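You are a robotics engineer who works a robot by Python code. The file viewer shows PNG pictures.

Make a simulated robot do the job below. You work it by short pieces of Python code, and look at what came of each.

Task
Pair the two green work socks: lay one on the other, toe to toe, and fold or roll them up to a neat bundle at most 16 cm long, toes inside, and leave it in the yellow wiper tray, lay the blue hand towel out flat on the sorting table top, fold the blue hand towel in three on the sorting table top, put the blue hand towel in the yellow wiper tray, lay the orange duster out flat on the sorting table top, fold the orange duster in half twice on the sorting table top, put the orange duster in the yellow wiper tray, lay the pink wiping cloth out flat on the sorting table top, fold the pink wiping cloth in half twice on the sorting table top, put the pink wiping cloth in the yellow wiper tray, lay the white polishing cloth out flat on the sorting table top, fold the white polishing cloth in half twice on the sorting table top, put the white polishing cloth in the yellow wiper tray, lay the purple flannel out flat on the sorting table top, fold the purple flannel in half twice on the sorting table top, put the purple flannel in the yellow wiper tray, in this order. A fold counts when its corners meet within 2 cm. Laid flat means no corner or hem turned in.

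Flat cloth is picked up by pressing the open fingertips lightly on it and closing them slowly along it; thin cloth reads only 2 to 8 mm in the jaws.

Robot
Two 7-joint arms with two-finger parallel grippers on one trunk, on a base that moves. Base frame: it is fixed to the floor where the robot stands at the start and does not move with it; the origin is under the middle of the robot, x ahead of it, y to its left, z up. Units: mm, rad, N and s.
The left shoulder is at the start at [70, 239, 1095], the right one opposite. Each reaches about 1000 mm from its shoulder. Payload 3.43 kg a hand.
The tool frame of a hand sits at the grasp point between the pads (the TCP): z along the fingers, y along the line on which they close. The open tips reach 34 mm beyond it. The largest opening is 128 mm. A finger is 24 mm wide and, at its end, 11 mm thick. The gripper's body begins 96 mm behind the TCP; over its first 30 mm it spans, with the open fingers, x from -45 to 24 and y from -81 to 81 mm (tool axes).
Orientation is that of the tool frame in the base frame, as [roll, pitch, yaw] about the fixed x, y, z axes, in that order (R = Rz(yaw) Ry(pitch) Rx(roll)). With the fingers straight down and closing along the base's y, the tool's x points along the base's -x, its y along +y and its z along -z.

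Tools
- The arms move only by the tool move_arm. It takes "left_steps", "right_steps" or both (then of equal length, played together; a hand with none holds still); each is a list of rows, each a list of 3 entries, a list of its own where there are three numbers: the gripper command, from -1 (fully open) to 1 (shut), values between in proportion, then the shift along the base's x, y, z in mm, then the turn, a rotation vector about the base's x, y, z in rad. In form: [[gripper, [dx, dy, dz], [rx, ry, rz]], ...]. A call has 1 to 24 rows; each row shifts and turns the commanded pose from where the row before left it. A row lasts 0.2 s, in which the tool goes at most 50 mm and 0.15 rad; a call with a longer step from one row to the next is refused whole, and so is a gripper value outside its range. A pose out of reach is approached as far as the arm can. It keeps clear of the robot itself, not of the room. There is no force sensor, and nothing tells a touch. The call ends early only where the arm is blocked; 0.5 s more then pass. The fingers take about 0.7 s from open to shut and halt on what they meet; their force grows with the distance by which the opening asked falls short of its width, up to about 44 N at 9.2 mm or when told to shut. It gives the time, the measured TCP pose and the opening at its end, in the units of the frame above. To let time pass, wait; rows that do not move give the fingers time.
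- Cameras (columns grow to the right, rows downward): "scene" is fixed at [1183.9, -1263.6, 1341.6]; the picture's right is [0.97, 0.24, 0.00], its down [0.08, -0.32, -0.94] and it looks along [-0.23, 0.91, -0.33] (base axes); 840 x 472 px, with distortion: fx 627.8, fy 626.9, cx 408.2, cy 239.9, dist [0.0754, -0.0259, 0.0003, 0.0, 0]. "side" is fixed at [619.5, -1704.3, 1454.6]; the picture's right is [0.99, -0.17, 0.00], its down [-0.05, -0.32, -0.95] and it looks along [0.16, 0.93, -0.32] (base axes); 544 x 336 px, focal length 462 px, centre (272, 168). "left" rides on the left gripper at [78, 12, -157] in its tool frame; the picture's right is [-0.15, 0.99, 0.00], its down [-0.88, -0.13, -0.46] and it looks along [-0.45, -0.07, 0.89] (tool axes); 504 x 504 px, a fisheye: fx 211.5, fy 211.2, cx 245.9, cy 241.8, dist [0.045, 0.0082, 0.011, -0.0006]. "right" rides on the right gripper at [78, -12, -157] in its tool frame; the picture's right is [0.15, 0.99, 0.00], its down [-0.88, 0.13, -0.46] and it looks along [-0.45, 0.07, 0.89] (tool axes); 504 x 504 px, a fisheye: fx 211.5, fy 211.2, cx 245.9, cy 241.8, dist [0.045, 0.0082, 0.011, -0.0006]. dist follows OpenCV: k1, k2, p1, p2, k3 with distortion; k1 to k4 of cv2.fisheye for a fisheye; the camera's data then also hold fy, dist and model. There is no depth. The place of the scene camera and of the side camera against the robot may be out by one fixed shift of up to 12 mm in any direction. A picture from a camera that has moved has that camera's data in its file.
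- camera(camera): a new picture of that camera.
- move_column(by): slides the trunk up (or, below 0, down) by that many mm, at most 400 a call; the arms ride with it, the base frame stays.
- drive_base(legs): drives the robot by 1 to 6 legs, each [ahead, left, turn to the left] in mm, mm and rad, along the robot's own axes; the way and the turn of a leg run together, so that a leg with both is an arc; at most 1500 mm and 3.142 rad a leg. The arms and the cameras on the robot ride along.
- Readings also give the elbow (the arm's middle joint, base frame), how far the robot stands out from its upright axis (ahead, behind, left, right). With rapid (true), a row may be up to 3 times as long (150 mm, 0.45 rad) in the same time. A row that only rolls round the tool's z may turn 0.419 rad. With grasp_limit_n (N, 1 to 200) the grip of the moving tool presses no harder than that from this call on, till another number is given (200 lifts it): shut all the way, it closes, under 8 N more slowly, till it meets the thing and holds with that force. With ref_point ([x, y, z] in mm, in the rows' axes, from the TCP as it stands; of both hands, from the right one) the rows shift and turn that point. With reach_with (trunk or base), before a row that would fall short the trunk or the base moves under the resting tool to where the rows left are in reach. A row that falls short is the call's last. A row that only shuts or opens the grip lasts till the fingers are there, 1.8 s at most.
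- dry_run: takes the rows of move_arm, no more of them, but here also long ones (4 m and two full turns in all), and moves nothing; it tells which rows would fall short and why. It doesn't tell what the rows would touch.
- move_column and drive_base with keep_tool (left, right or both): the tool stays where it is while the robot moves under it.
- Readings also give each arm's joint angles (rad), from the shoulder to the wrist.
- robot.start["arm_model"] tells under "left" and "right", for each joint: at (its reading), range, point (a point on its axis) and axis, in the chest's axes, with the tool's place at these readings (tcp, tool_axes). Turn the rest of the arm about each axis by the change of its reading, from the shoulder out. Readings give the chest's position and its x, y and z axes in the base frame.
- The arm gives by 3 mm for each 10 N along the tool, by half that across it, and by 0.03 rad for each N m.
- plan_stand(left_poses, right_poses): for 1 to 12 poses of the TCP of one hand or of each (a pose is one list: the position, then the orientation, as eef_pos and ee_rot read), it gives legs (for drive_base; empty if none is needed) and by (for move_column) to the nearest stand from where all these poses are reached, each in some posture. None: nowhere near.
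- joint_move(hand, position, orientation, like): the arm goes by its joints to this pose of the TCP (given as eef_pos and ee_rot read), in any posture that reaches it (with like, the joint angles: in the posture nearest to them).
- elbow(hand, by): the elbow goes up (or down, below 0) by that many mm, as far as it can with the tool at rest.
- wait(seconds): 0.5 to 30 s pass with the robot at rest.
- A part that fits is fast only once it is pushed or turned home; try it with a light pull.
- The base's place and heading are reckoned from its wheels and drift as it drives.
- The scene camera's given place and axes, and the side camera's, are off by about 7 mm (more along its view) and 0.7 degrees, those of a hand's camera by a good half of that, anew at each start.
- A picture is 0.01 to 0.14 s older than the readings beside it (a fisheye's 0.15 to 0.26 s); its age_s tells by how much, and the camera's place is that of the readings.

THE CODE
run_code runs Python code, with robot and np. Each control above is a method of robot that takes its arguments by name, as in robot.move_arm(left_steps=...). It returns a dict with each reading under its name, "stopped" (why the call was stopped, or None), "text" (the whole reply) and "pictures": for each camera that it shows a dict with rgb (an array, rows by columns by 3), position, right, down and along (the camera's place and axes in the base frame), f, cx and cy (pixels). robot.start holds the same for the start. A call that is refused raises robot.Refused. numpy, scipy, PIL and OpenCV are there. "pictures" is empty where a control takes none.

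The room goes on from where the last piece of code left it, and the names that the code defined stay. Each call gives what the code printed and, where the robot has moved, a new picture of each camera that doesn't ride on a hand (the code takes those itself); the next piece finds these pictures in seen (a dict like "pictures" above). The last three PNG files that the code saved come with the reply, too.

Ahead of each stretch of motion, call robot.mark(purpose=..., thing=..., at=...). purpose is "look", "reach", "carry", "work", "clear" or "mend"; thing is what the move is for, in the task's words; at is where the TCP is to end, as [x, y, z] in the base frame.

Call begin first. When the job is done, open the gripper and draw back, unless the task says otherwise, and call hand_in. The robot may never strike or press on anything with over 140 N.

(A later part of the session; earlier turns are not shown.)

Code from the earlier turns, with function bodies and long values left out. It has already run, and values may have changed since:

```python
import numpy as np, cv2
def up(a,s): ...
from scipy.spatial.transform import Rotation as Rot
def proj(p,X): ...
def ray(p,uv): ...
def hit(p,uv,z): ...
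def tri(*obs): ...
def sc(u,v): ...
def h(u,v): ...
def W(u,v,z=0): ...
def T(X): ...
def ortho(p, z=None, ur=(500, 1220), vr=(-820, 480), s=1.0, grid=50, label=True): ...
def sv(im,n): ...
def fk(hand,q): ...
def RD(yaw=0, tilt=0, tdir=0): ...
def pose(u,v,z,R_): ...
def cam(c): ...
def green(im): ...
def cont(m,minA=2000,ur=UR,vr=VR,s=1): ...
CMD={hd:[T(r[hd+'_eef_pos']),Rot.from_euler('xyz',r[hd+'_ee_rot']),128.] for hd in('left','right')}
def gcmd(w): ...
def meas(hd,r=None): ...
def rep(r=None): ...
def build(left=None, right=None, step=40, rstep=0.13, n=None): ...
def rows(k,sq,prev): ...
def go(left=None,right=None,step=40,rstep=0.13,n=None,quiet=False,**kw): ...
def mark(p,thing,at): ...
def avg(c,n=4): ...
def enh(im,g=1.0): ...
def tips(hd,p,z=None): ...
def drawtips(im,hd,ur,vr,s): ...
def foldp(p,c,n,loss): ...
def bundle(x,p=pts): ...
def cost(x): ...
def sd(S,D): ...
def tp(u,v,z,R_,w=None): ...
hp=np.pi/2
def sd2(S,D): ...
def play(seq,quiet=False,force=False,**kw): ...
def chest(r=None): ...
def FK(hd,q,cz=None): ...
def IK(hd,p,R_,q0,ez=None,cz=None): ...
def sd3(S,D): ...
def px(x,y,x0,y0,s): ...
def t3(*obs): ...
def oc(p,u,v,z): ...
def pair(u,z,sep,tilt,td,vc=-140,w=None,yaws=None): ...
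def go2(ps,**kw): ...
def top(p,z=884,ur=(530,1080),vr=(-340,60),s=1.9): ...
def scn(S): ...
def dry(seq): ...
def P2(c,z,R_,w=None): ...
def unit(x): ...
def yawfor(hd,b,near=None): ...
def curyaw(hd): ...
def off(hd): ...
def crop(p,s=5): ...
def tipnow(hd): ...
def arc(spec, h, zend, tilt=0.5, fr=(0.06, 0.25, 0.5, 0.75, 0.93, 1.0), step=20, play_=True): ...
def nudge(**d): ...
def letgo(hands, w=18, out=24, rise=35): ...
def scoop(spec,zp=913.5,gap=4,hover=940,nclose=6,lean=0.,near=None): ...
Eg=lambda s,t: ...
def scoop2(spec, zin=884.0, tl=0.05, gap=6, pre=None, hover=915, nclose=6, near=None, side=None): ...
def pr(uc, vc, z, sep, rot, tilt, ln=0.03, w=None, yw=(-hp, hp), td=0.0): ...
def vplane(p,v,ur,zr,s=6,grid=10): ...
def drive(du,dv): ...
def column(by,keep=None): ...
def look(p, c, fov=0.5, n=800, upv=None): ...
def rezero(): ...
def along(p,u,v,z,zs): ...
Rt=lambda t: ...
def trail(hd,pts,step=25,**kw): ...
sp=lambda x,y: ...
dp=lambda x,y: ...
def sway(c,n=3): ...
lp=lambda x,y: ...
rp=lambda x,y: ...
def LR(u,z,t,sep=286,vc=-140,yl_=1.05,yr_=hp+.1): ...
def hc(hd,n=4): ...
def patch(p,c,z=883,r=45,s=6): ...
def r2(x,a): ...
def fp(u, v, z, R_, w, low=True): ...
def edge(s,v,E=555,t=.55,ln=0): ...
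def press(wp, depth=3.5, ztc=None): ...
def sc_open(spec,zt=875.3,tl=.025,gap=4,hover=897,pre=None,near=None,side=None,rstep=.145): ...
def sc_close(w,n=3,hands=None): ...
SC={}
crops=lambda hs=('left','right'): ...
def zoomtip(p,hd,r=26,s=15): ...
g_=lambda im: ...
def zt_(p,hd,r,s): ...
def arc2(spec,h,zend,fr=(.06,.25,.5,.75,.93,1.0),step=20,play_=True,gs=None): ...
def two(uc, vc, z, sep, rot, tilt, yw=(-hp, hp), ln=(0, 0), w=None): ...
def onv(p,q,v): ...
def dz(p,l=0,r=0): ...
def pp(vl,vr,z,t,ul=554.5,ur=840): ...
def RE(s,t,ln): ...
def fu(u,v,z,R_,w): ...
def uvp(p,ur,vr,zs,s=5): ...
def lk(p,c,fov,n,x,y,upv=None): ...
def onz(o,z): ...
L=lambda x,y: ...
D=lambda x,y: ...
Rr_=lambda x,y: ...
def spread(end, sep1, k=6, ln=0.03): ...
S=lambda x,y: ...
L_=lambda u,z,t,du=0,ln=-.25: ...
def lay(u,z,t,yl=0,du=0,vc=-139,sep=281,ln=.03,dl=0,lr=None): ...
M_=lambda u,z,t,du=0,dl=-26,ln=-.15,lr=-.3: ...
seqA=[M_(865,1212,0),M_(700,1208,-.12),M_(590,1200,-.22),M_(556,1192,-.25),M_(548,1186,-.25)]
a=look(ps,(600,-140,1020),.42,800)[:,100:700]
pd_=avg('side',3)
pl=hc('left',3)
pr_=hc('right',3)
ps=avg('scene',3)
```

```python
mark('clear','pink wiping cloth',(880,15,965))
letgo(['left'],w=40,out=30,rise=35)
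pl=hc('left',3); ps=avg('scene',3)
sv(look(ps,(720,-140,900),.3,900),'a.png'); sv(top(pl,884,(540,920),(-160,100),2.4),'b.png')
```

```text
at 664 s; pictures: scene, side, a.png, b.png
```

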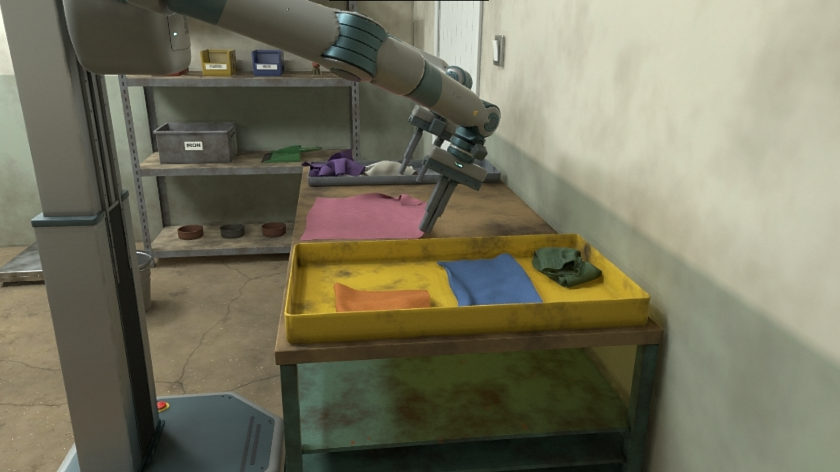

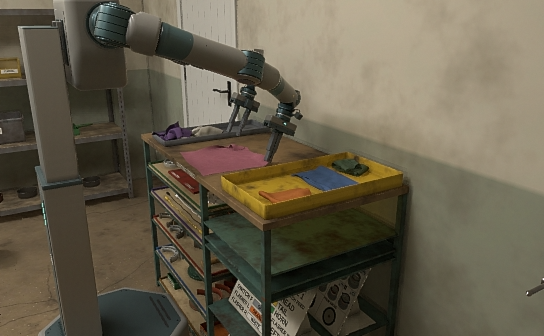

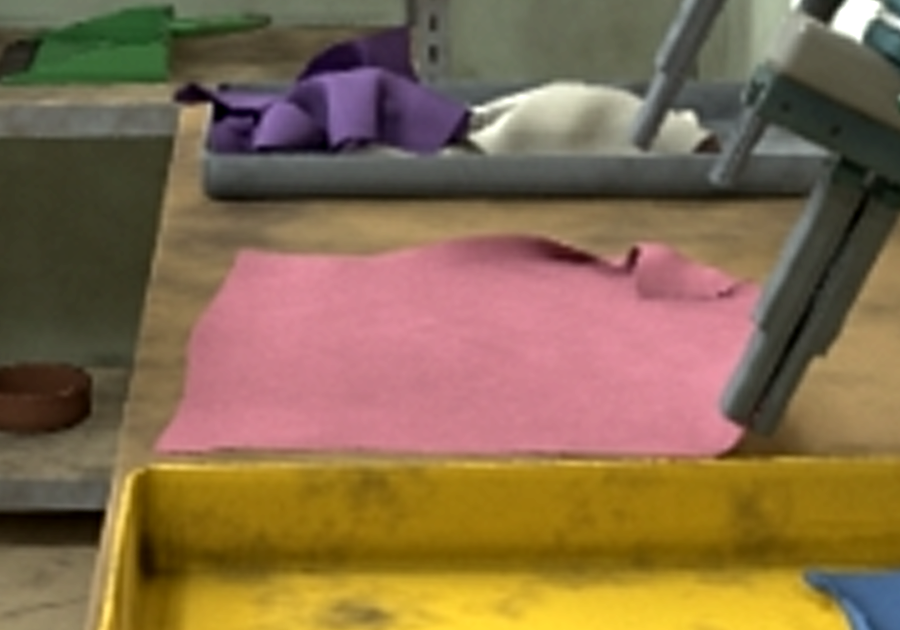

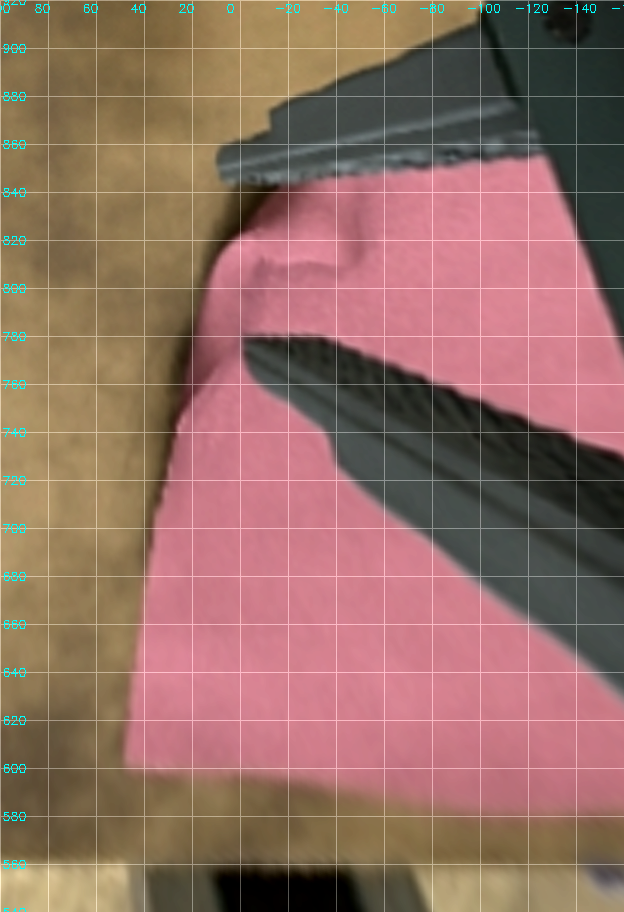

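```python
mark('work','pink wiping cloth turned-in corner',(885,20,925))
Rv=RE(1,0,0)
go(left=[tp(820,-45,925,RE(1,-.15,0),0),tp(802,-62,900,Rv,0),tp(803,-61,888,Rv,0),tp(835,-28,888,Rv),tp(880,18,889,Rv),tp(895,35,920,Rv)],step=[25,18,8,12,14,20],quiet=True)
pl=hc('left',3); ps=avg('scene',3)
sv(look(ps,(720,-140,900),.3,900),'a.png'); sv(top(pl,884,(540,940),(-160,100),2.4),'b.png')
```

```text
at 669 s; pictures: scene, side, a.png, b.png
```

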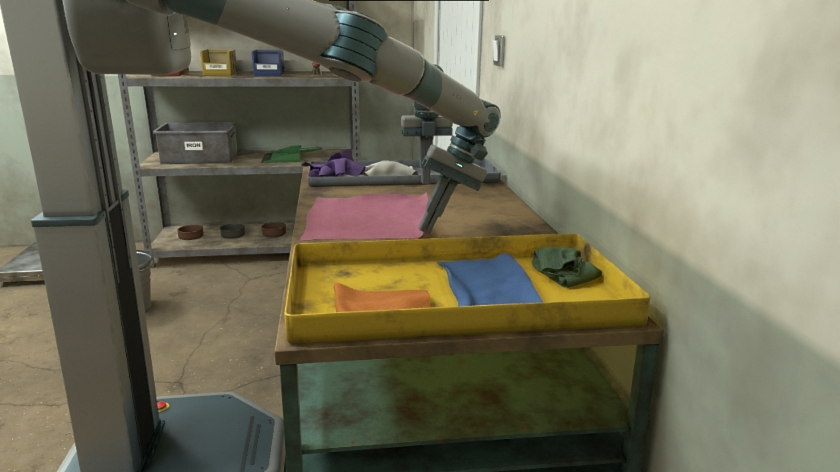

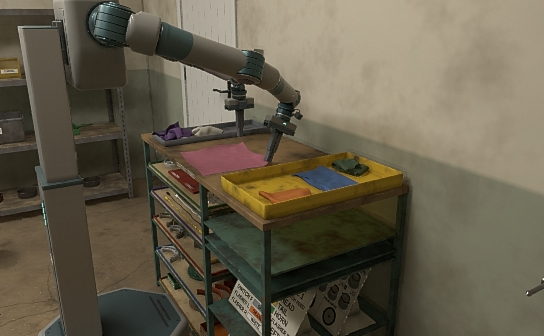

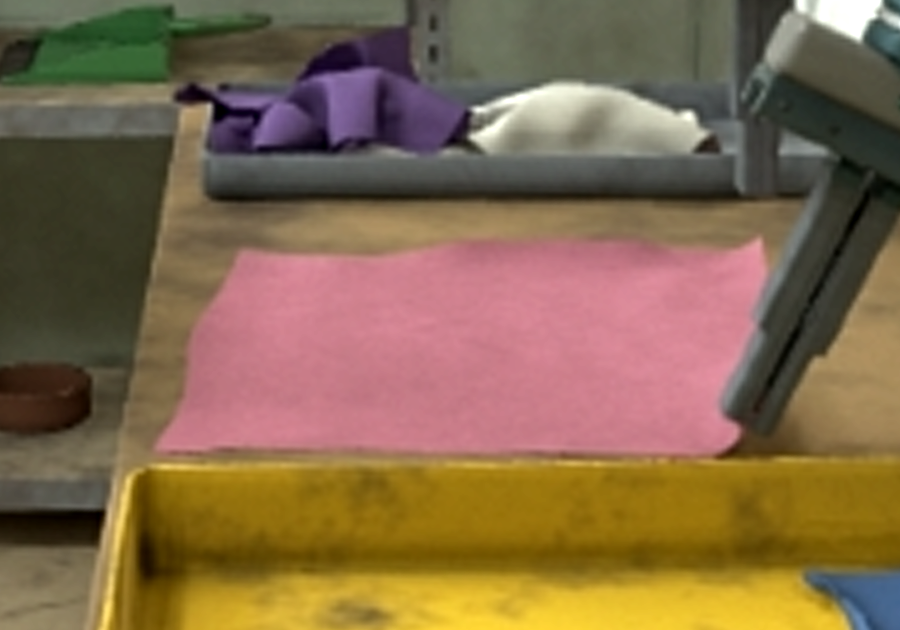

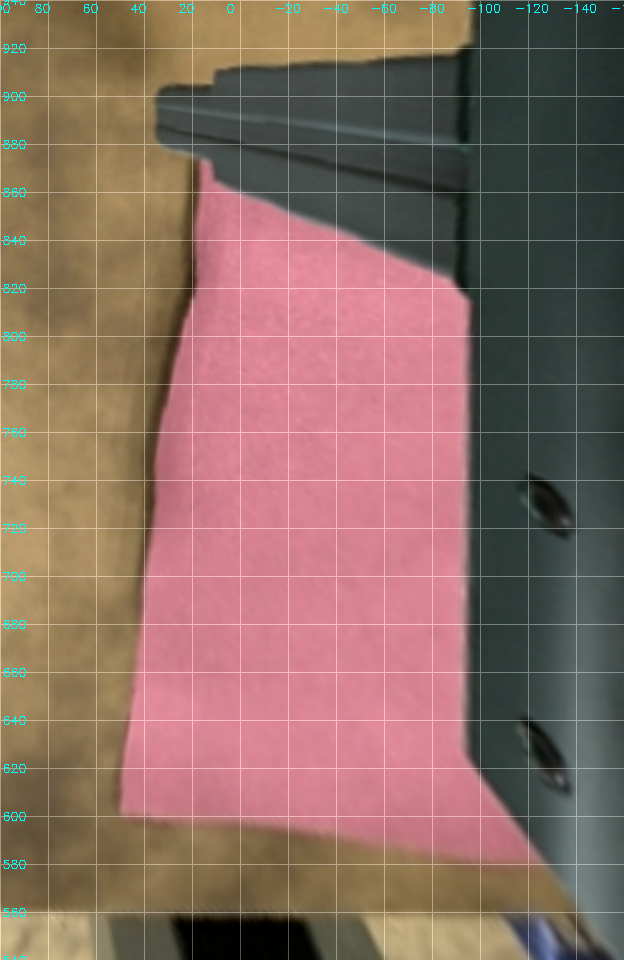

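```python
mark('clear','pink wiping cloth',(880,-145,960))
p,R_,_=CMD['right']
go(right=[tp(838,-305,894,RE(-1,-.3,-.05),0)],n=[2],quiet=True)
letgo(['right'],w=20,out=22,rise=32)
go(left=[tp(885,8,930,RE(1,0,0),40)],n=[2],quiet=True)
robot.wait(seconds=1.0)
pl=hc('left',4); pr_=hc('right',4); ps=avg('scene',6); pd_=avg('side',6)
sv(np.hstack([look(ps,(740,-140,900),.3,700),look(pd_,(740,-140,900),.25,700)]),'a.png'); sv(np.hstack([top(pl,884,(540,940),(-160,100),2.4),top(pr_,884,(540,940),(-380,-120),2.4)]),'b.png')
```

```text
at 674 s; pictures: scene, side, a.png, b.png
```

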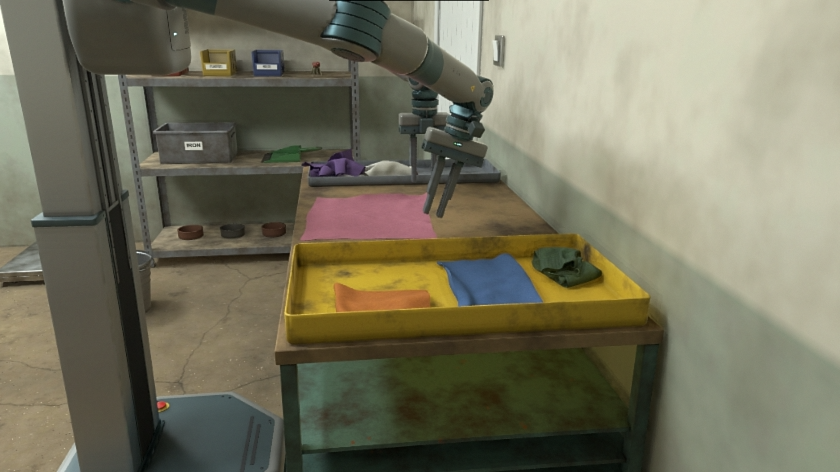

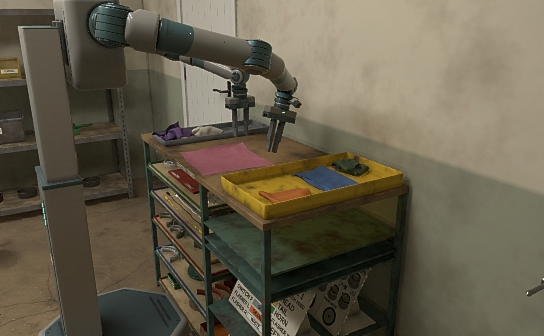

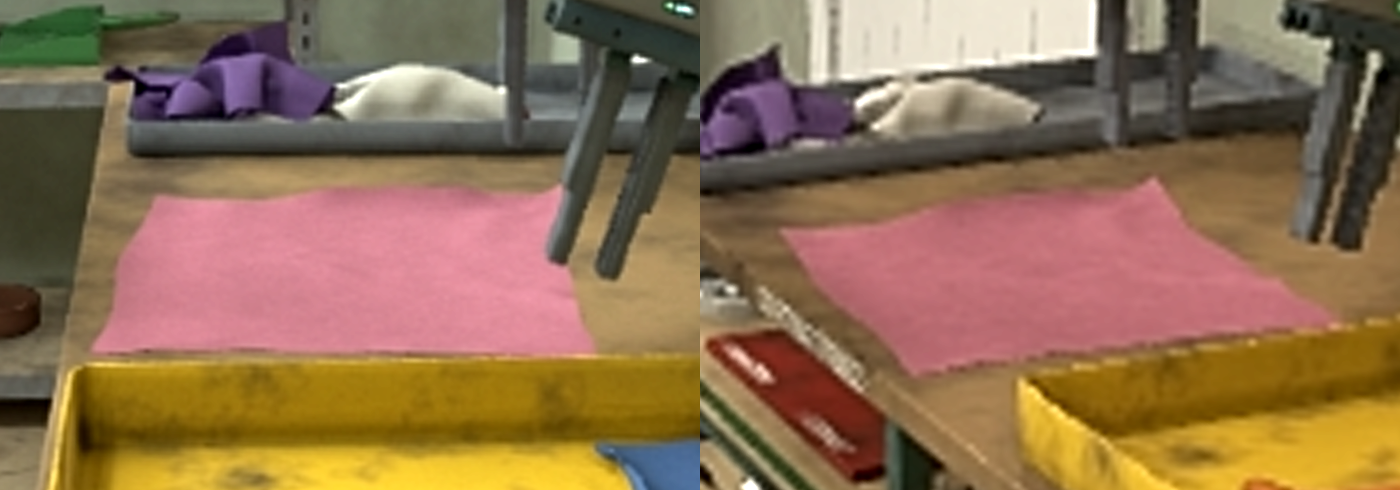

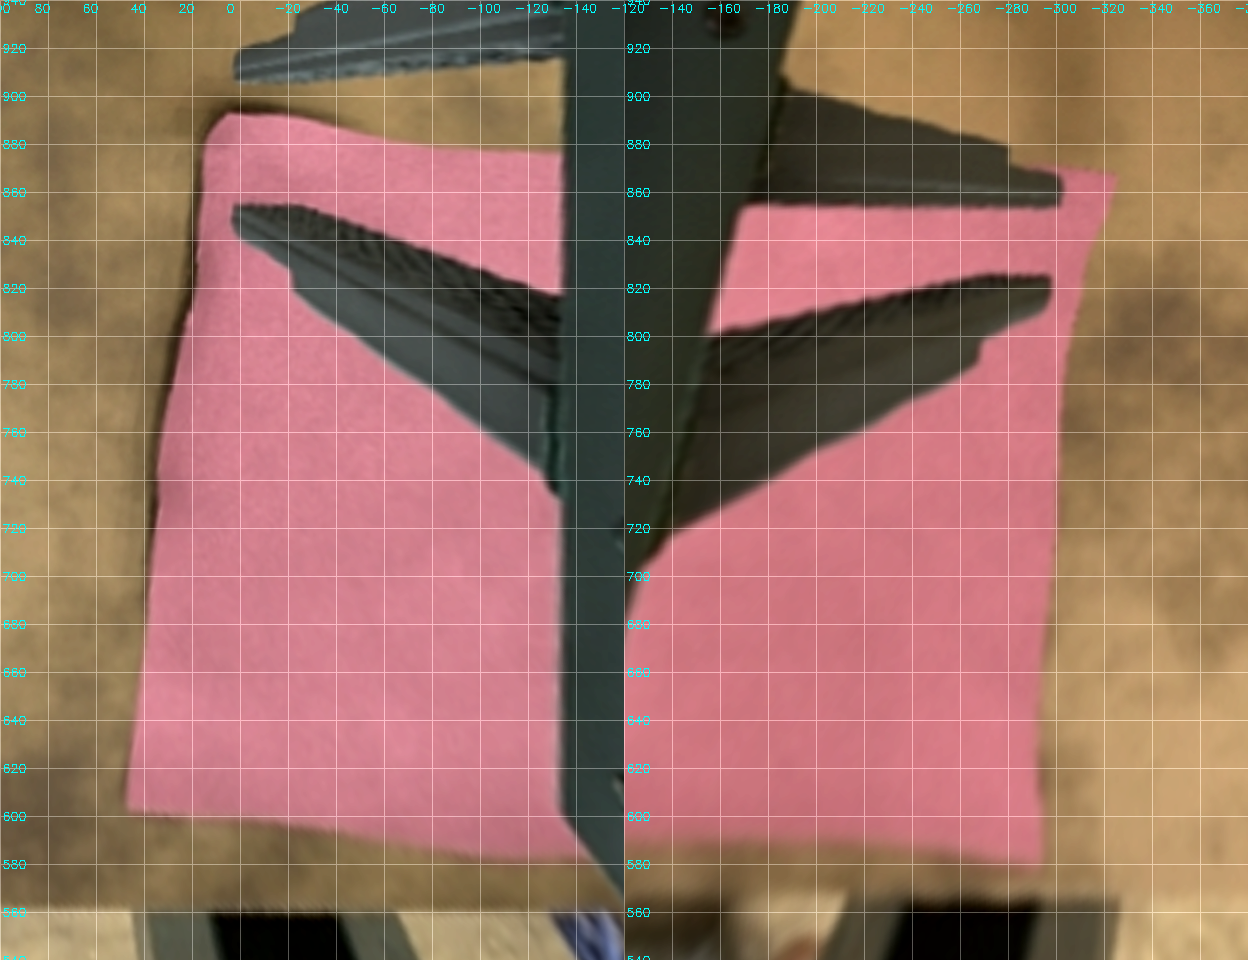

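```python
mark('reach','pink wiping cloth far corners',(860,-150,912))
bb=unit(np.array([-.995,.095]))
def pin_open(spec,hover=898,pre=None):
    # spec: hand -> (hem point, inward direction, outer pad's distance from the hem, inner pad's, tip height, R)
    w1={};SC.clear()
    for hd,(c,b,d0,d1,z,R_) in spec.items():
        b=unit(np.array(b,float)); c=np.array(c,float)+off(hd)[:2]*.6; w=d1-d0; c0=c+b*(d0+d1)/2
        SC[hd]=(c+b*d1,b,z,R_,w); w1[hd]=(pre[hd] if pre else [])+[P2(c0,hover,R_,w),P2(c0,z,R_)]
    k=len(next(iter(w1.values()))); go(**w1,step=[25]*(k-1)+[7],rstep=.14,quiet=True)
    print({h:(meas(h)[0]-CMD[h][0]).round(1) for h in spec})
pin_open({'left':((893,-3),bb,-7,28,878.5,RD(-hp-.095)),'right':((868,-311),bb,7,55,877,RD(hp-.095))},hover=905)
a=crops()
sc_close(22,n=5); b=crops()
sv(np.vstack([a,b]),'a.png')
```

```text
{'left': array([-0.8, -0. ,  3.3]), 'right': array([-2.9, -1.9,  3.3])}
z,w {'left': (np.float64(915.6), 21.4), 'right': (np.float64(914.9), 21.4)}
at 677 s; pictures: scene, side, a.png
```

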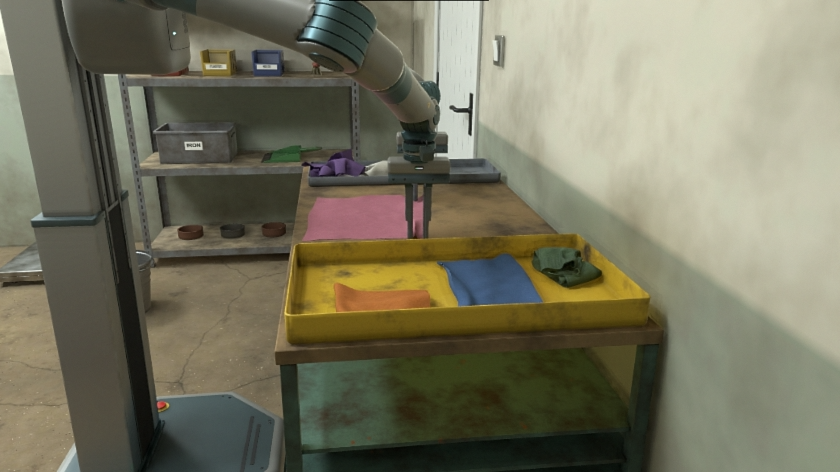

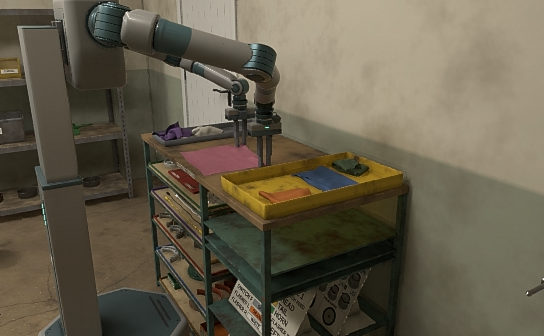

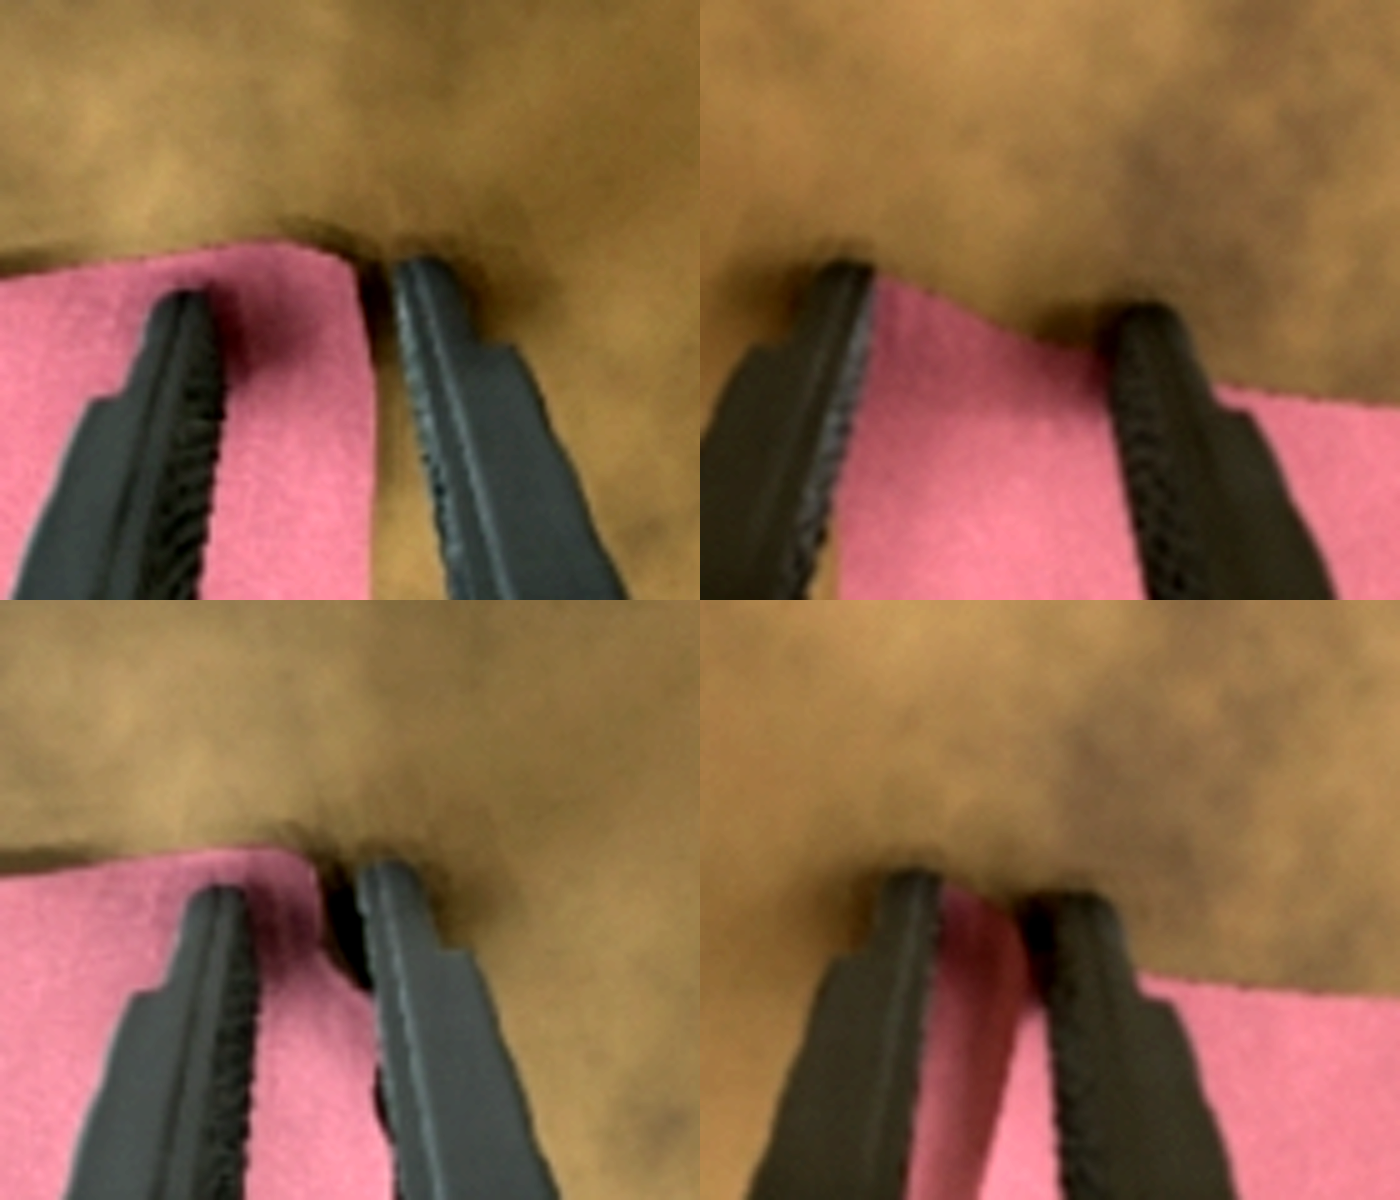

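```python
for hd in SC: i,b,z,R_,w=SC[hd]; SC[hd]=(i,b,z+1.5,R_,w)
sc_close(0,n=4)
pl=hc('left',3); pr_=hc('right',3)
sv(crops(),'a.png'); sv(np.hstack([top(pl,884,(540,940),(-160,100),2.4),top(pr_,884,(540,940),(-380,-120),2.4)]),'b.png'); rep()
```

```text
z,w {'left': (np.float64(915.4), 1.6), 'right': (np.float64(915.3), 1.9)}
left [865.7  -1.8 915.4] err [-1.3 -1.3  1.4] rot 0.006 w 1.6 q [1.24, 0.41, -1.78, 1.32, 1.34, -1.18, -0.67]
right [ 814.  -306.7  915.3] err [-1.2 -1.7  2.8] rot 0.011 w 1.9 q [1.31, 0.51, -1.92, 1.54, 1.33, -1.09, -0.34]
t 678.5 stopped None chest z 1426.0
at 678 s; pictures: scene, side, a.png, b.png
```

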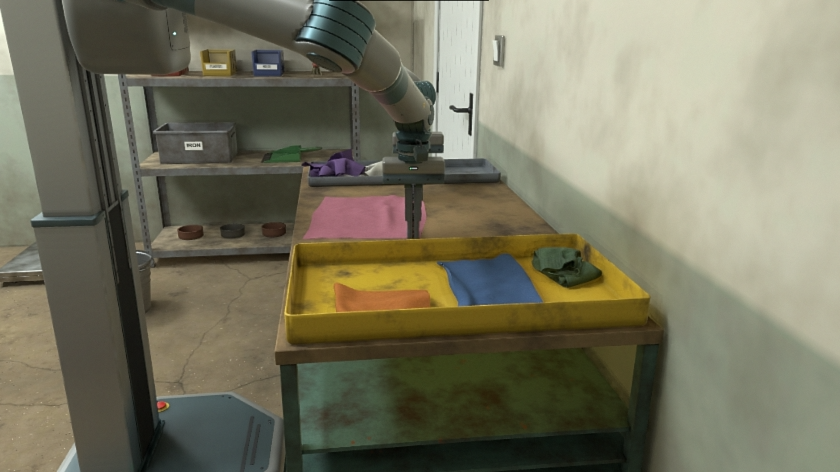

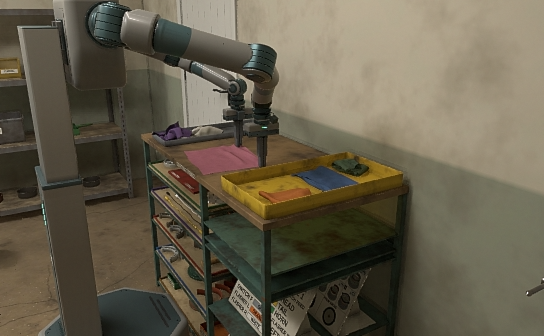

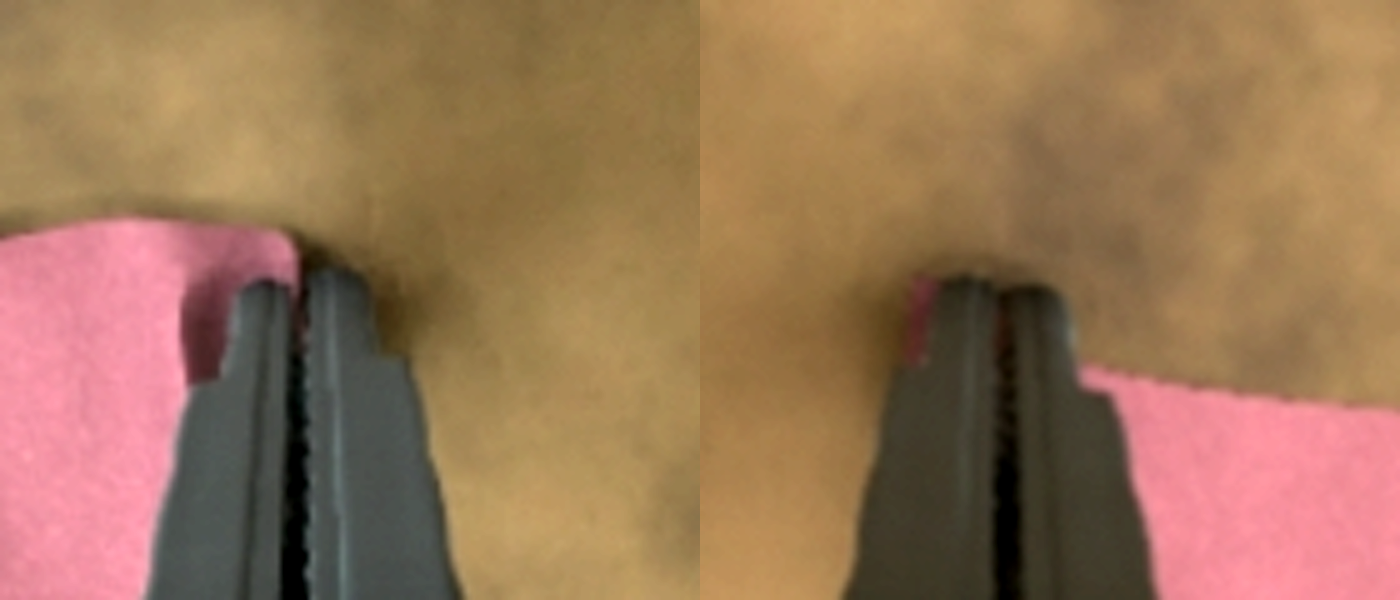

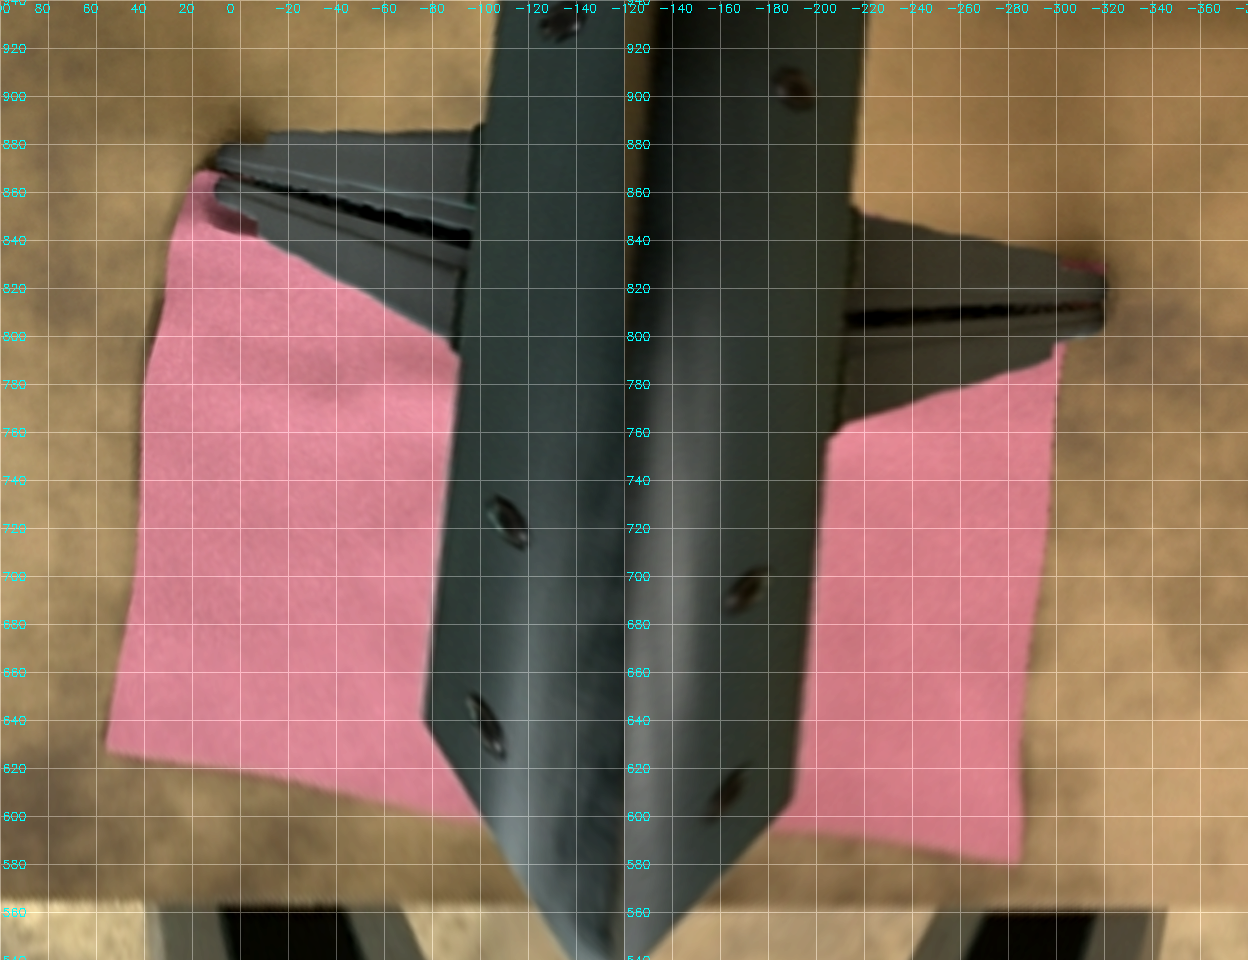

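```python
mark('work','pink wiping cloth first fold',(630,-136,927))
Rz_=lambda a:Rot.from_euler('z',a)
arc2({'left':((664,19),Rz_(-.12)*RE(1,.45,0)),'right':((627,-291),Rz_(-.1)*RE(-1,.45,0))},72,897)
pl=hc('left',3); pr_=hc('right',3); ps=avg('scene',4)
sv(look(ps,(680,-140,900),.25,900),'a.png'); sv(np.hstack([top(pl,886,(540,820),(-120,100),3),top(pr_,886,(540,820),(-360,-140),3)]),'b.png')
```

```text
left [648.6  22.7 928.5] err [-1.7  1.   0.9] rot 0.005 w 1.6 q [1.06, 0.71, -1.96, 2.27, 0.33, -1.38, 0.16]
right [ 612.2 -290.6  930.2] err [-0.9 -2.3  2.6] rot 0.006 w 1.9 q [1.14, 0.56, -2.13, 2.32, 0.35, -1.55, 0.57]
t 682.8 stopped None chest z 1423.7
at 683 s; pictures: scene, side, a.png, b.png
```

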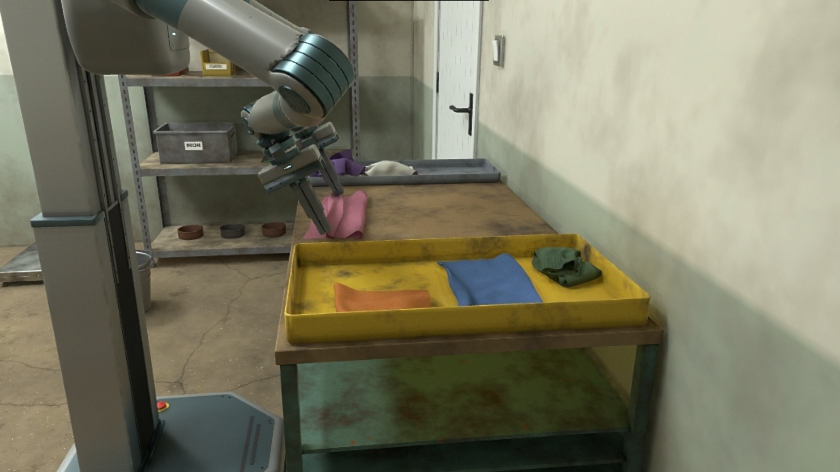

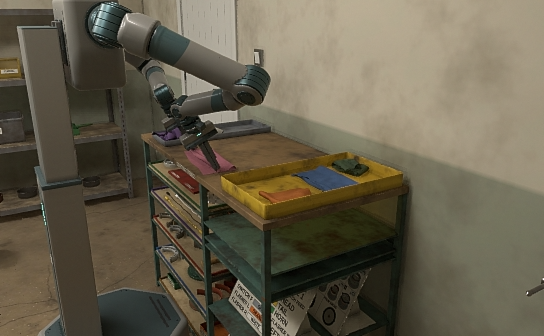

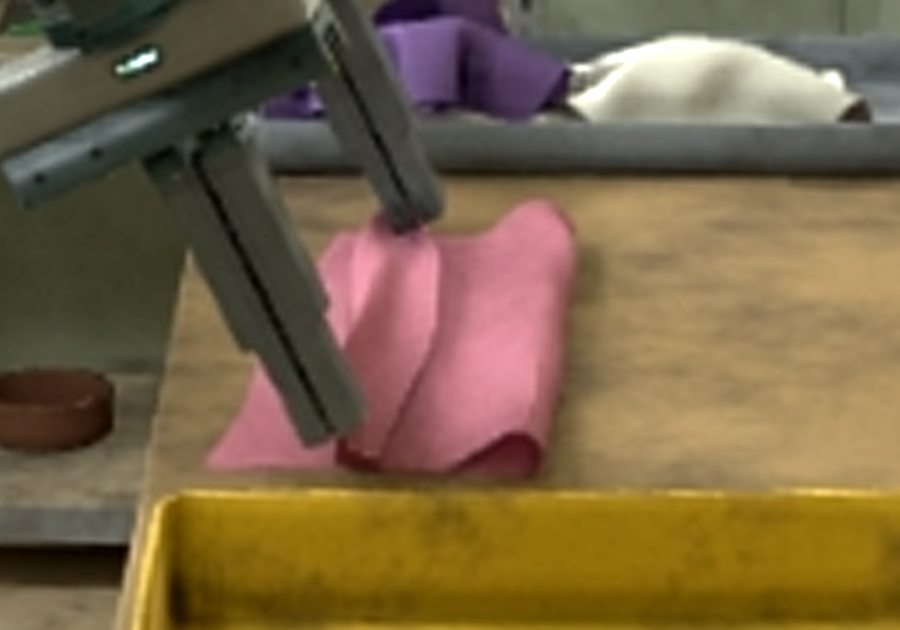

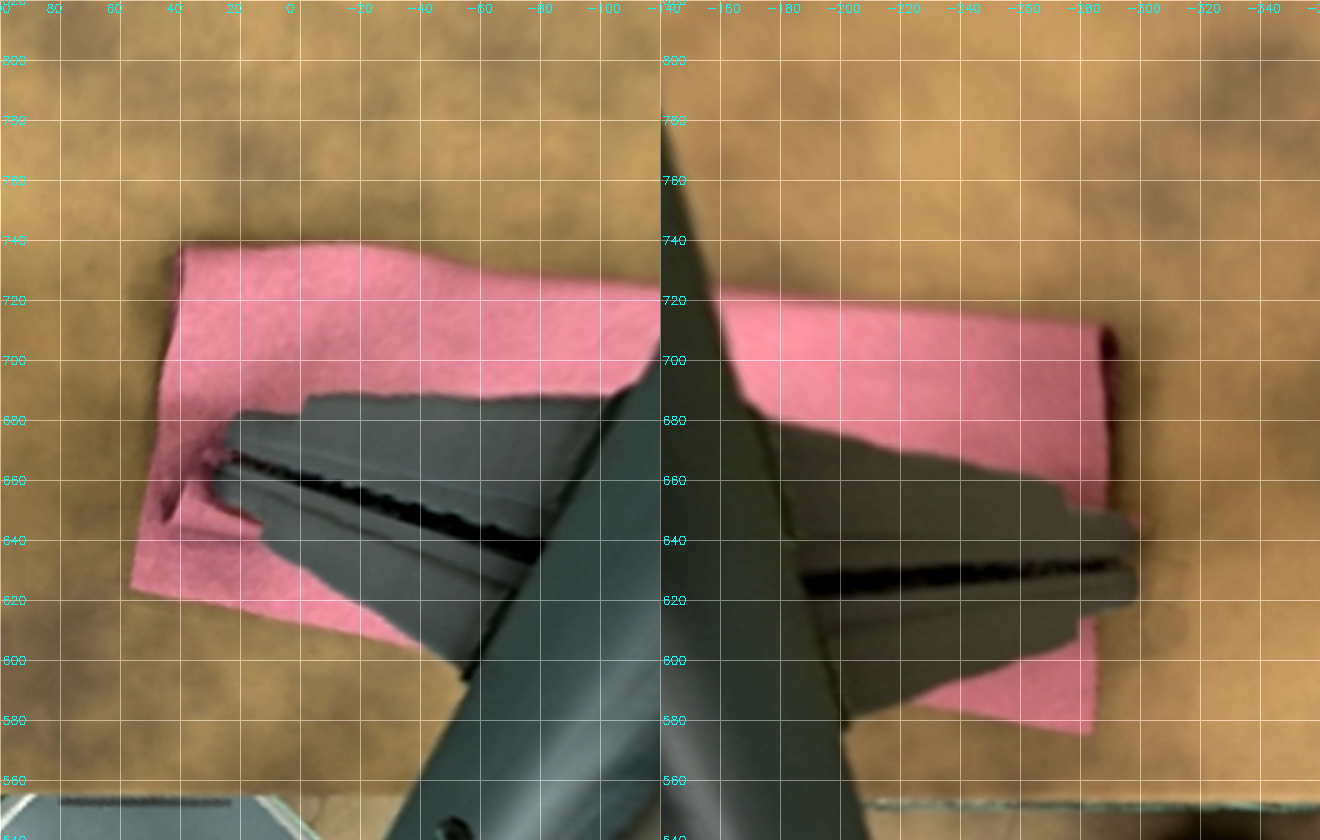

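```python
mark('mend','pink wiping cloth first fold',(765,-145,1030))
RL=lambda t:Rz_(-.12)*RE(1,t,0); RR=lambda t:Rz_(-.1)*RE(-1,t,0)
go(left=[tp(672,19,945,RL(.35)),tp(715,13,1005,RL(.15)),tp(770,7,1015,RL(0)),tp(795,4,1003,RL(0))],right=[tp(637,-290,930,RR(.35)),tp(675,-293,968,RR(.15)),tp(722,-297,978,RR(0)),tp(745,-299,968,RR(0))],step=[20,24,22,14])
pl=hc('left',3); pr_=hc('right',3); ps=avg('scene',4); pd_=avg('side',4)
sv(np.hstack([look(ps,(700,-140,930),.25,700),look(pd_,(700,-140,930),.22,700)]),'a.png'); sv(np.hstack([top(pl,884,(560,840),(-120,100),3),top(pr_,884,(560,840),(-360,-140),3)]),'b.png')
```

```text
left [ 795.2    3.5 1036.4] err [ 0.2 -0.5 -0.6] rot 0.007 w 1.6 q [1.42, 0.57, -1.76, 1.78, 1.38, -1.32, -0.45]
right [ 744.7 -299.  1003.1] err [-0.3 -0.   1.1] rot 0.009 w 1.9 q [1.45, 0.61, -1.92, 1.91, 1.32, -1.2, -0.1]
t 686.6 stopped None chest z 1423.8
at 687 s; pictures: scene, side, a.png, b.png
```

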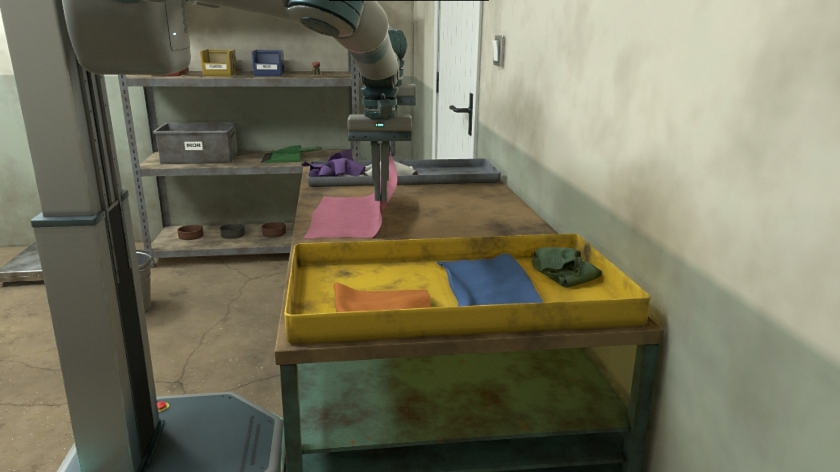

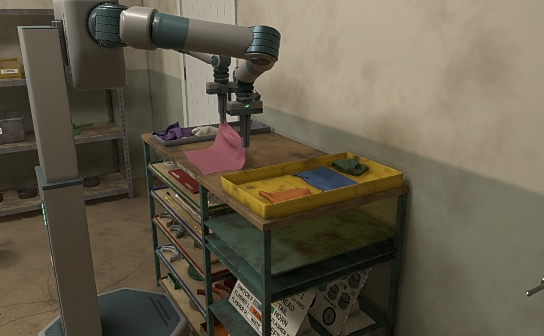

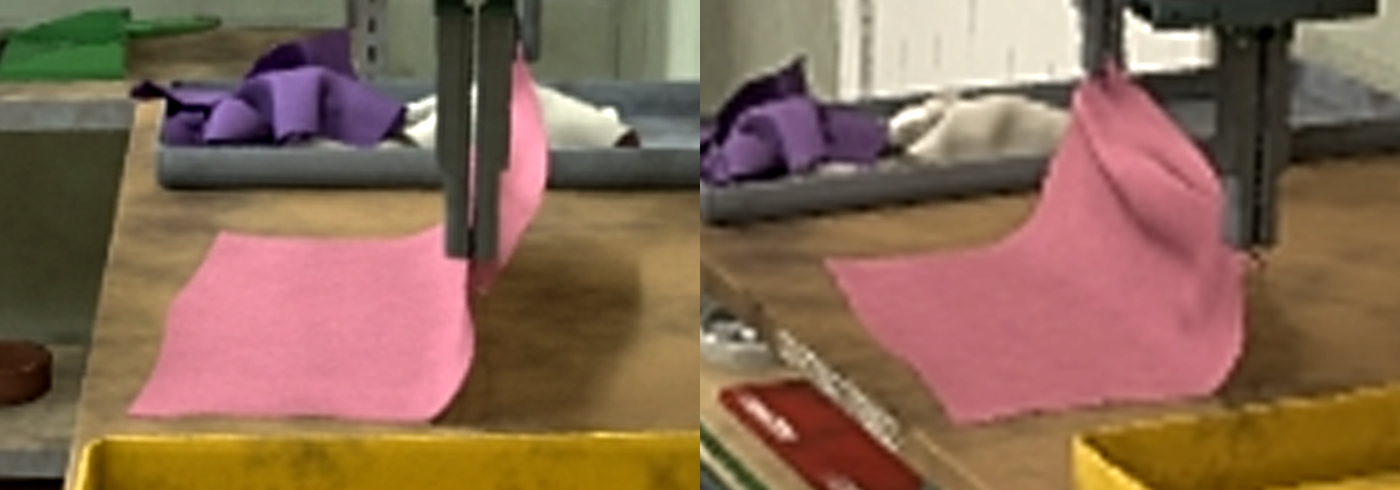

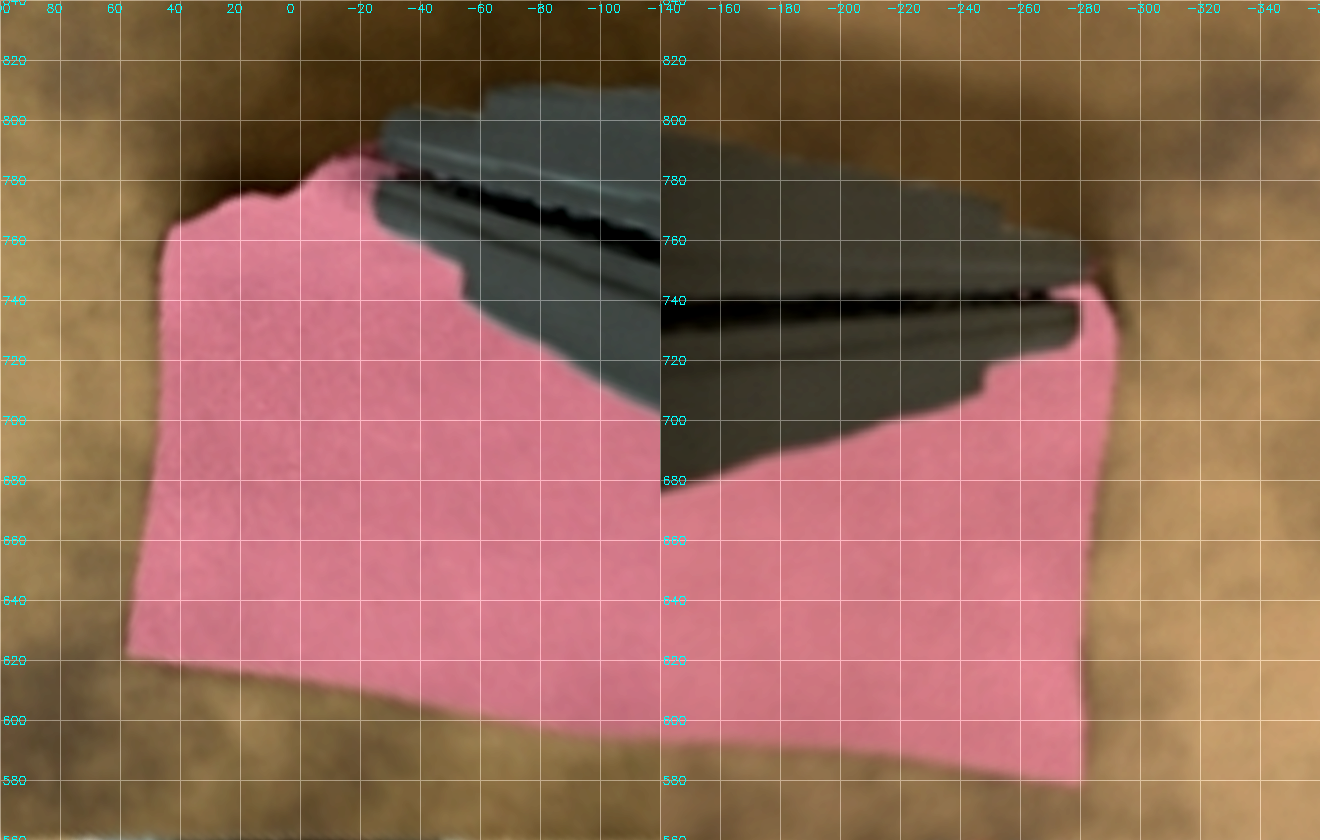

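```python
mark('work','pink wiping cloth first fold',(620,-135,927))
def circ(cu,r,v0,v1,Rf,tend=.45,ang=(98,122,146,166),zend=897,sg=-1):
    out=[]
    for a in ang:
        f=(a-90)/85; out.append(tp(cu-sg*r*np.cos(np.radians(a)),v0+(v1-v0)*f,886+r*np.sin(np.radians(a)),Rf(tend*f)))
    out.append(tp(cu+sg*(r+2),v1,zend,Rf(tend))); return out
go(left=circ(762,116,7,22,RL),right=circ(719,93,-297,-289,RR),step=[20,20,20,16,10])
pl=hc('left',3); pr_=hc('right',3); ps=avg('scene',4)
sv(look(ps,(680,-140,900),.25,900),'a.png'); sv(np.hstack([top(pl,886,(540,820),(-120,100),3),top(pr_,886,(540,820),(-360,-140),3)]),'b.png')
```

```text
left [628.4  23.6 927.5] err [-0.9 -0.2 -0.1] rot 0.006 w 1.6 q [1.04, 0.7, -1.99, 2.31, 0.28, -1.42, 0.19]
right [ 608.3 -287.6  929.3] err [-1.  -0.1  1.7] rot 0.006 w 1.9 q [1.14, 0.55, -2.14, 2.33, 0.34, -1.56, 0.58]
t 690.2 stopped None chest z 1424.3
at 690 s; pictures: scene, side, a.png, b.png
```

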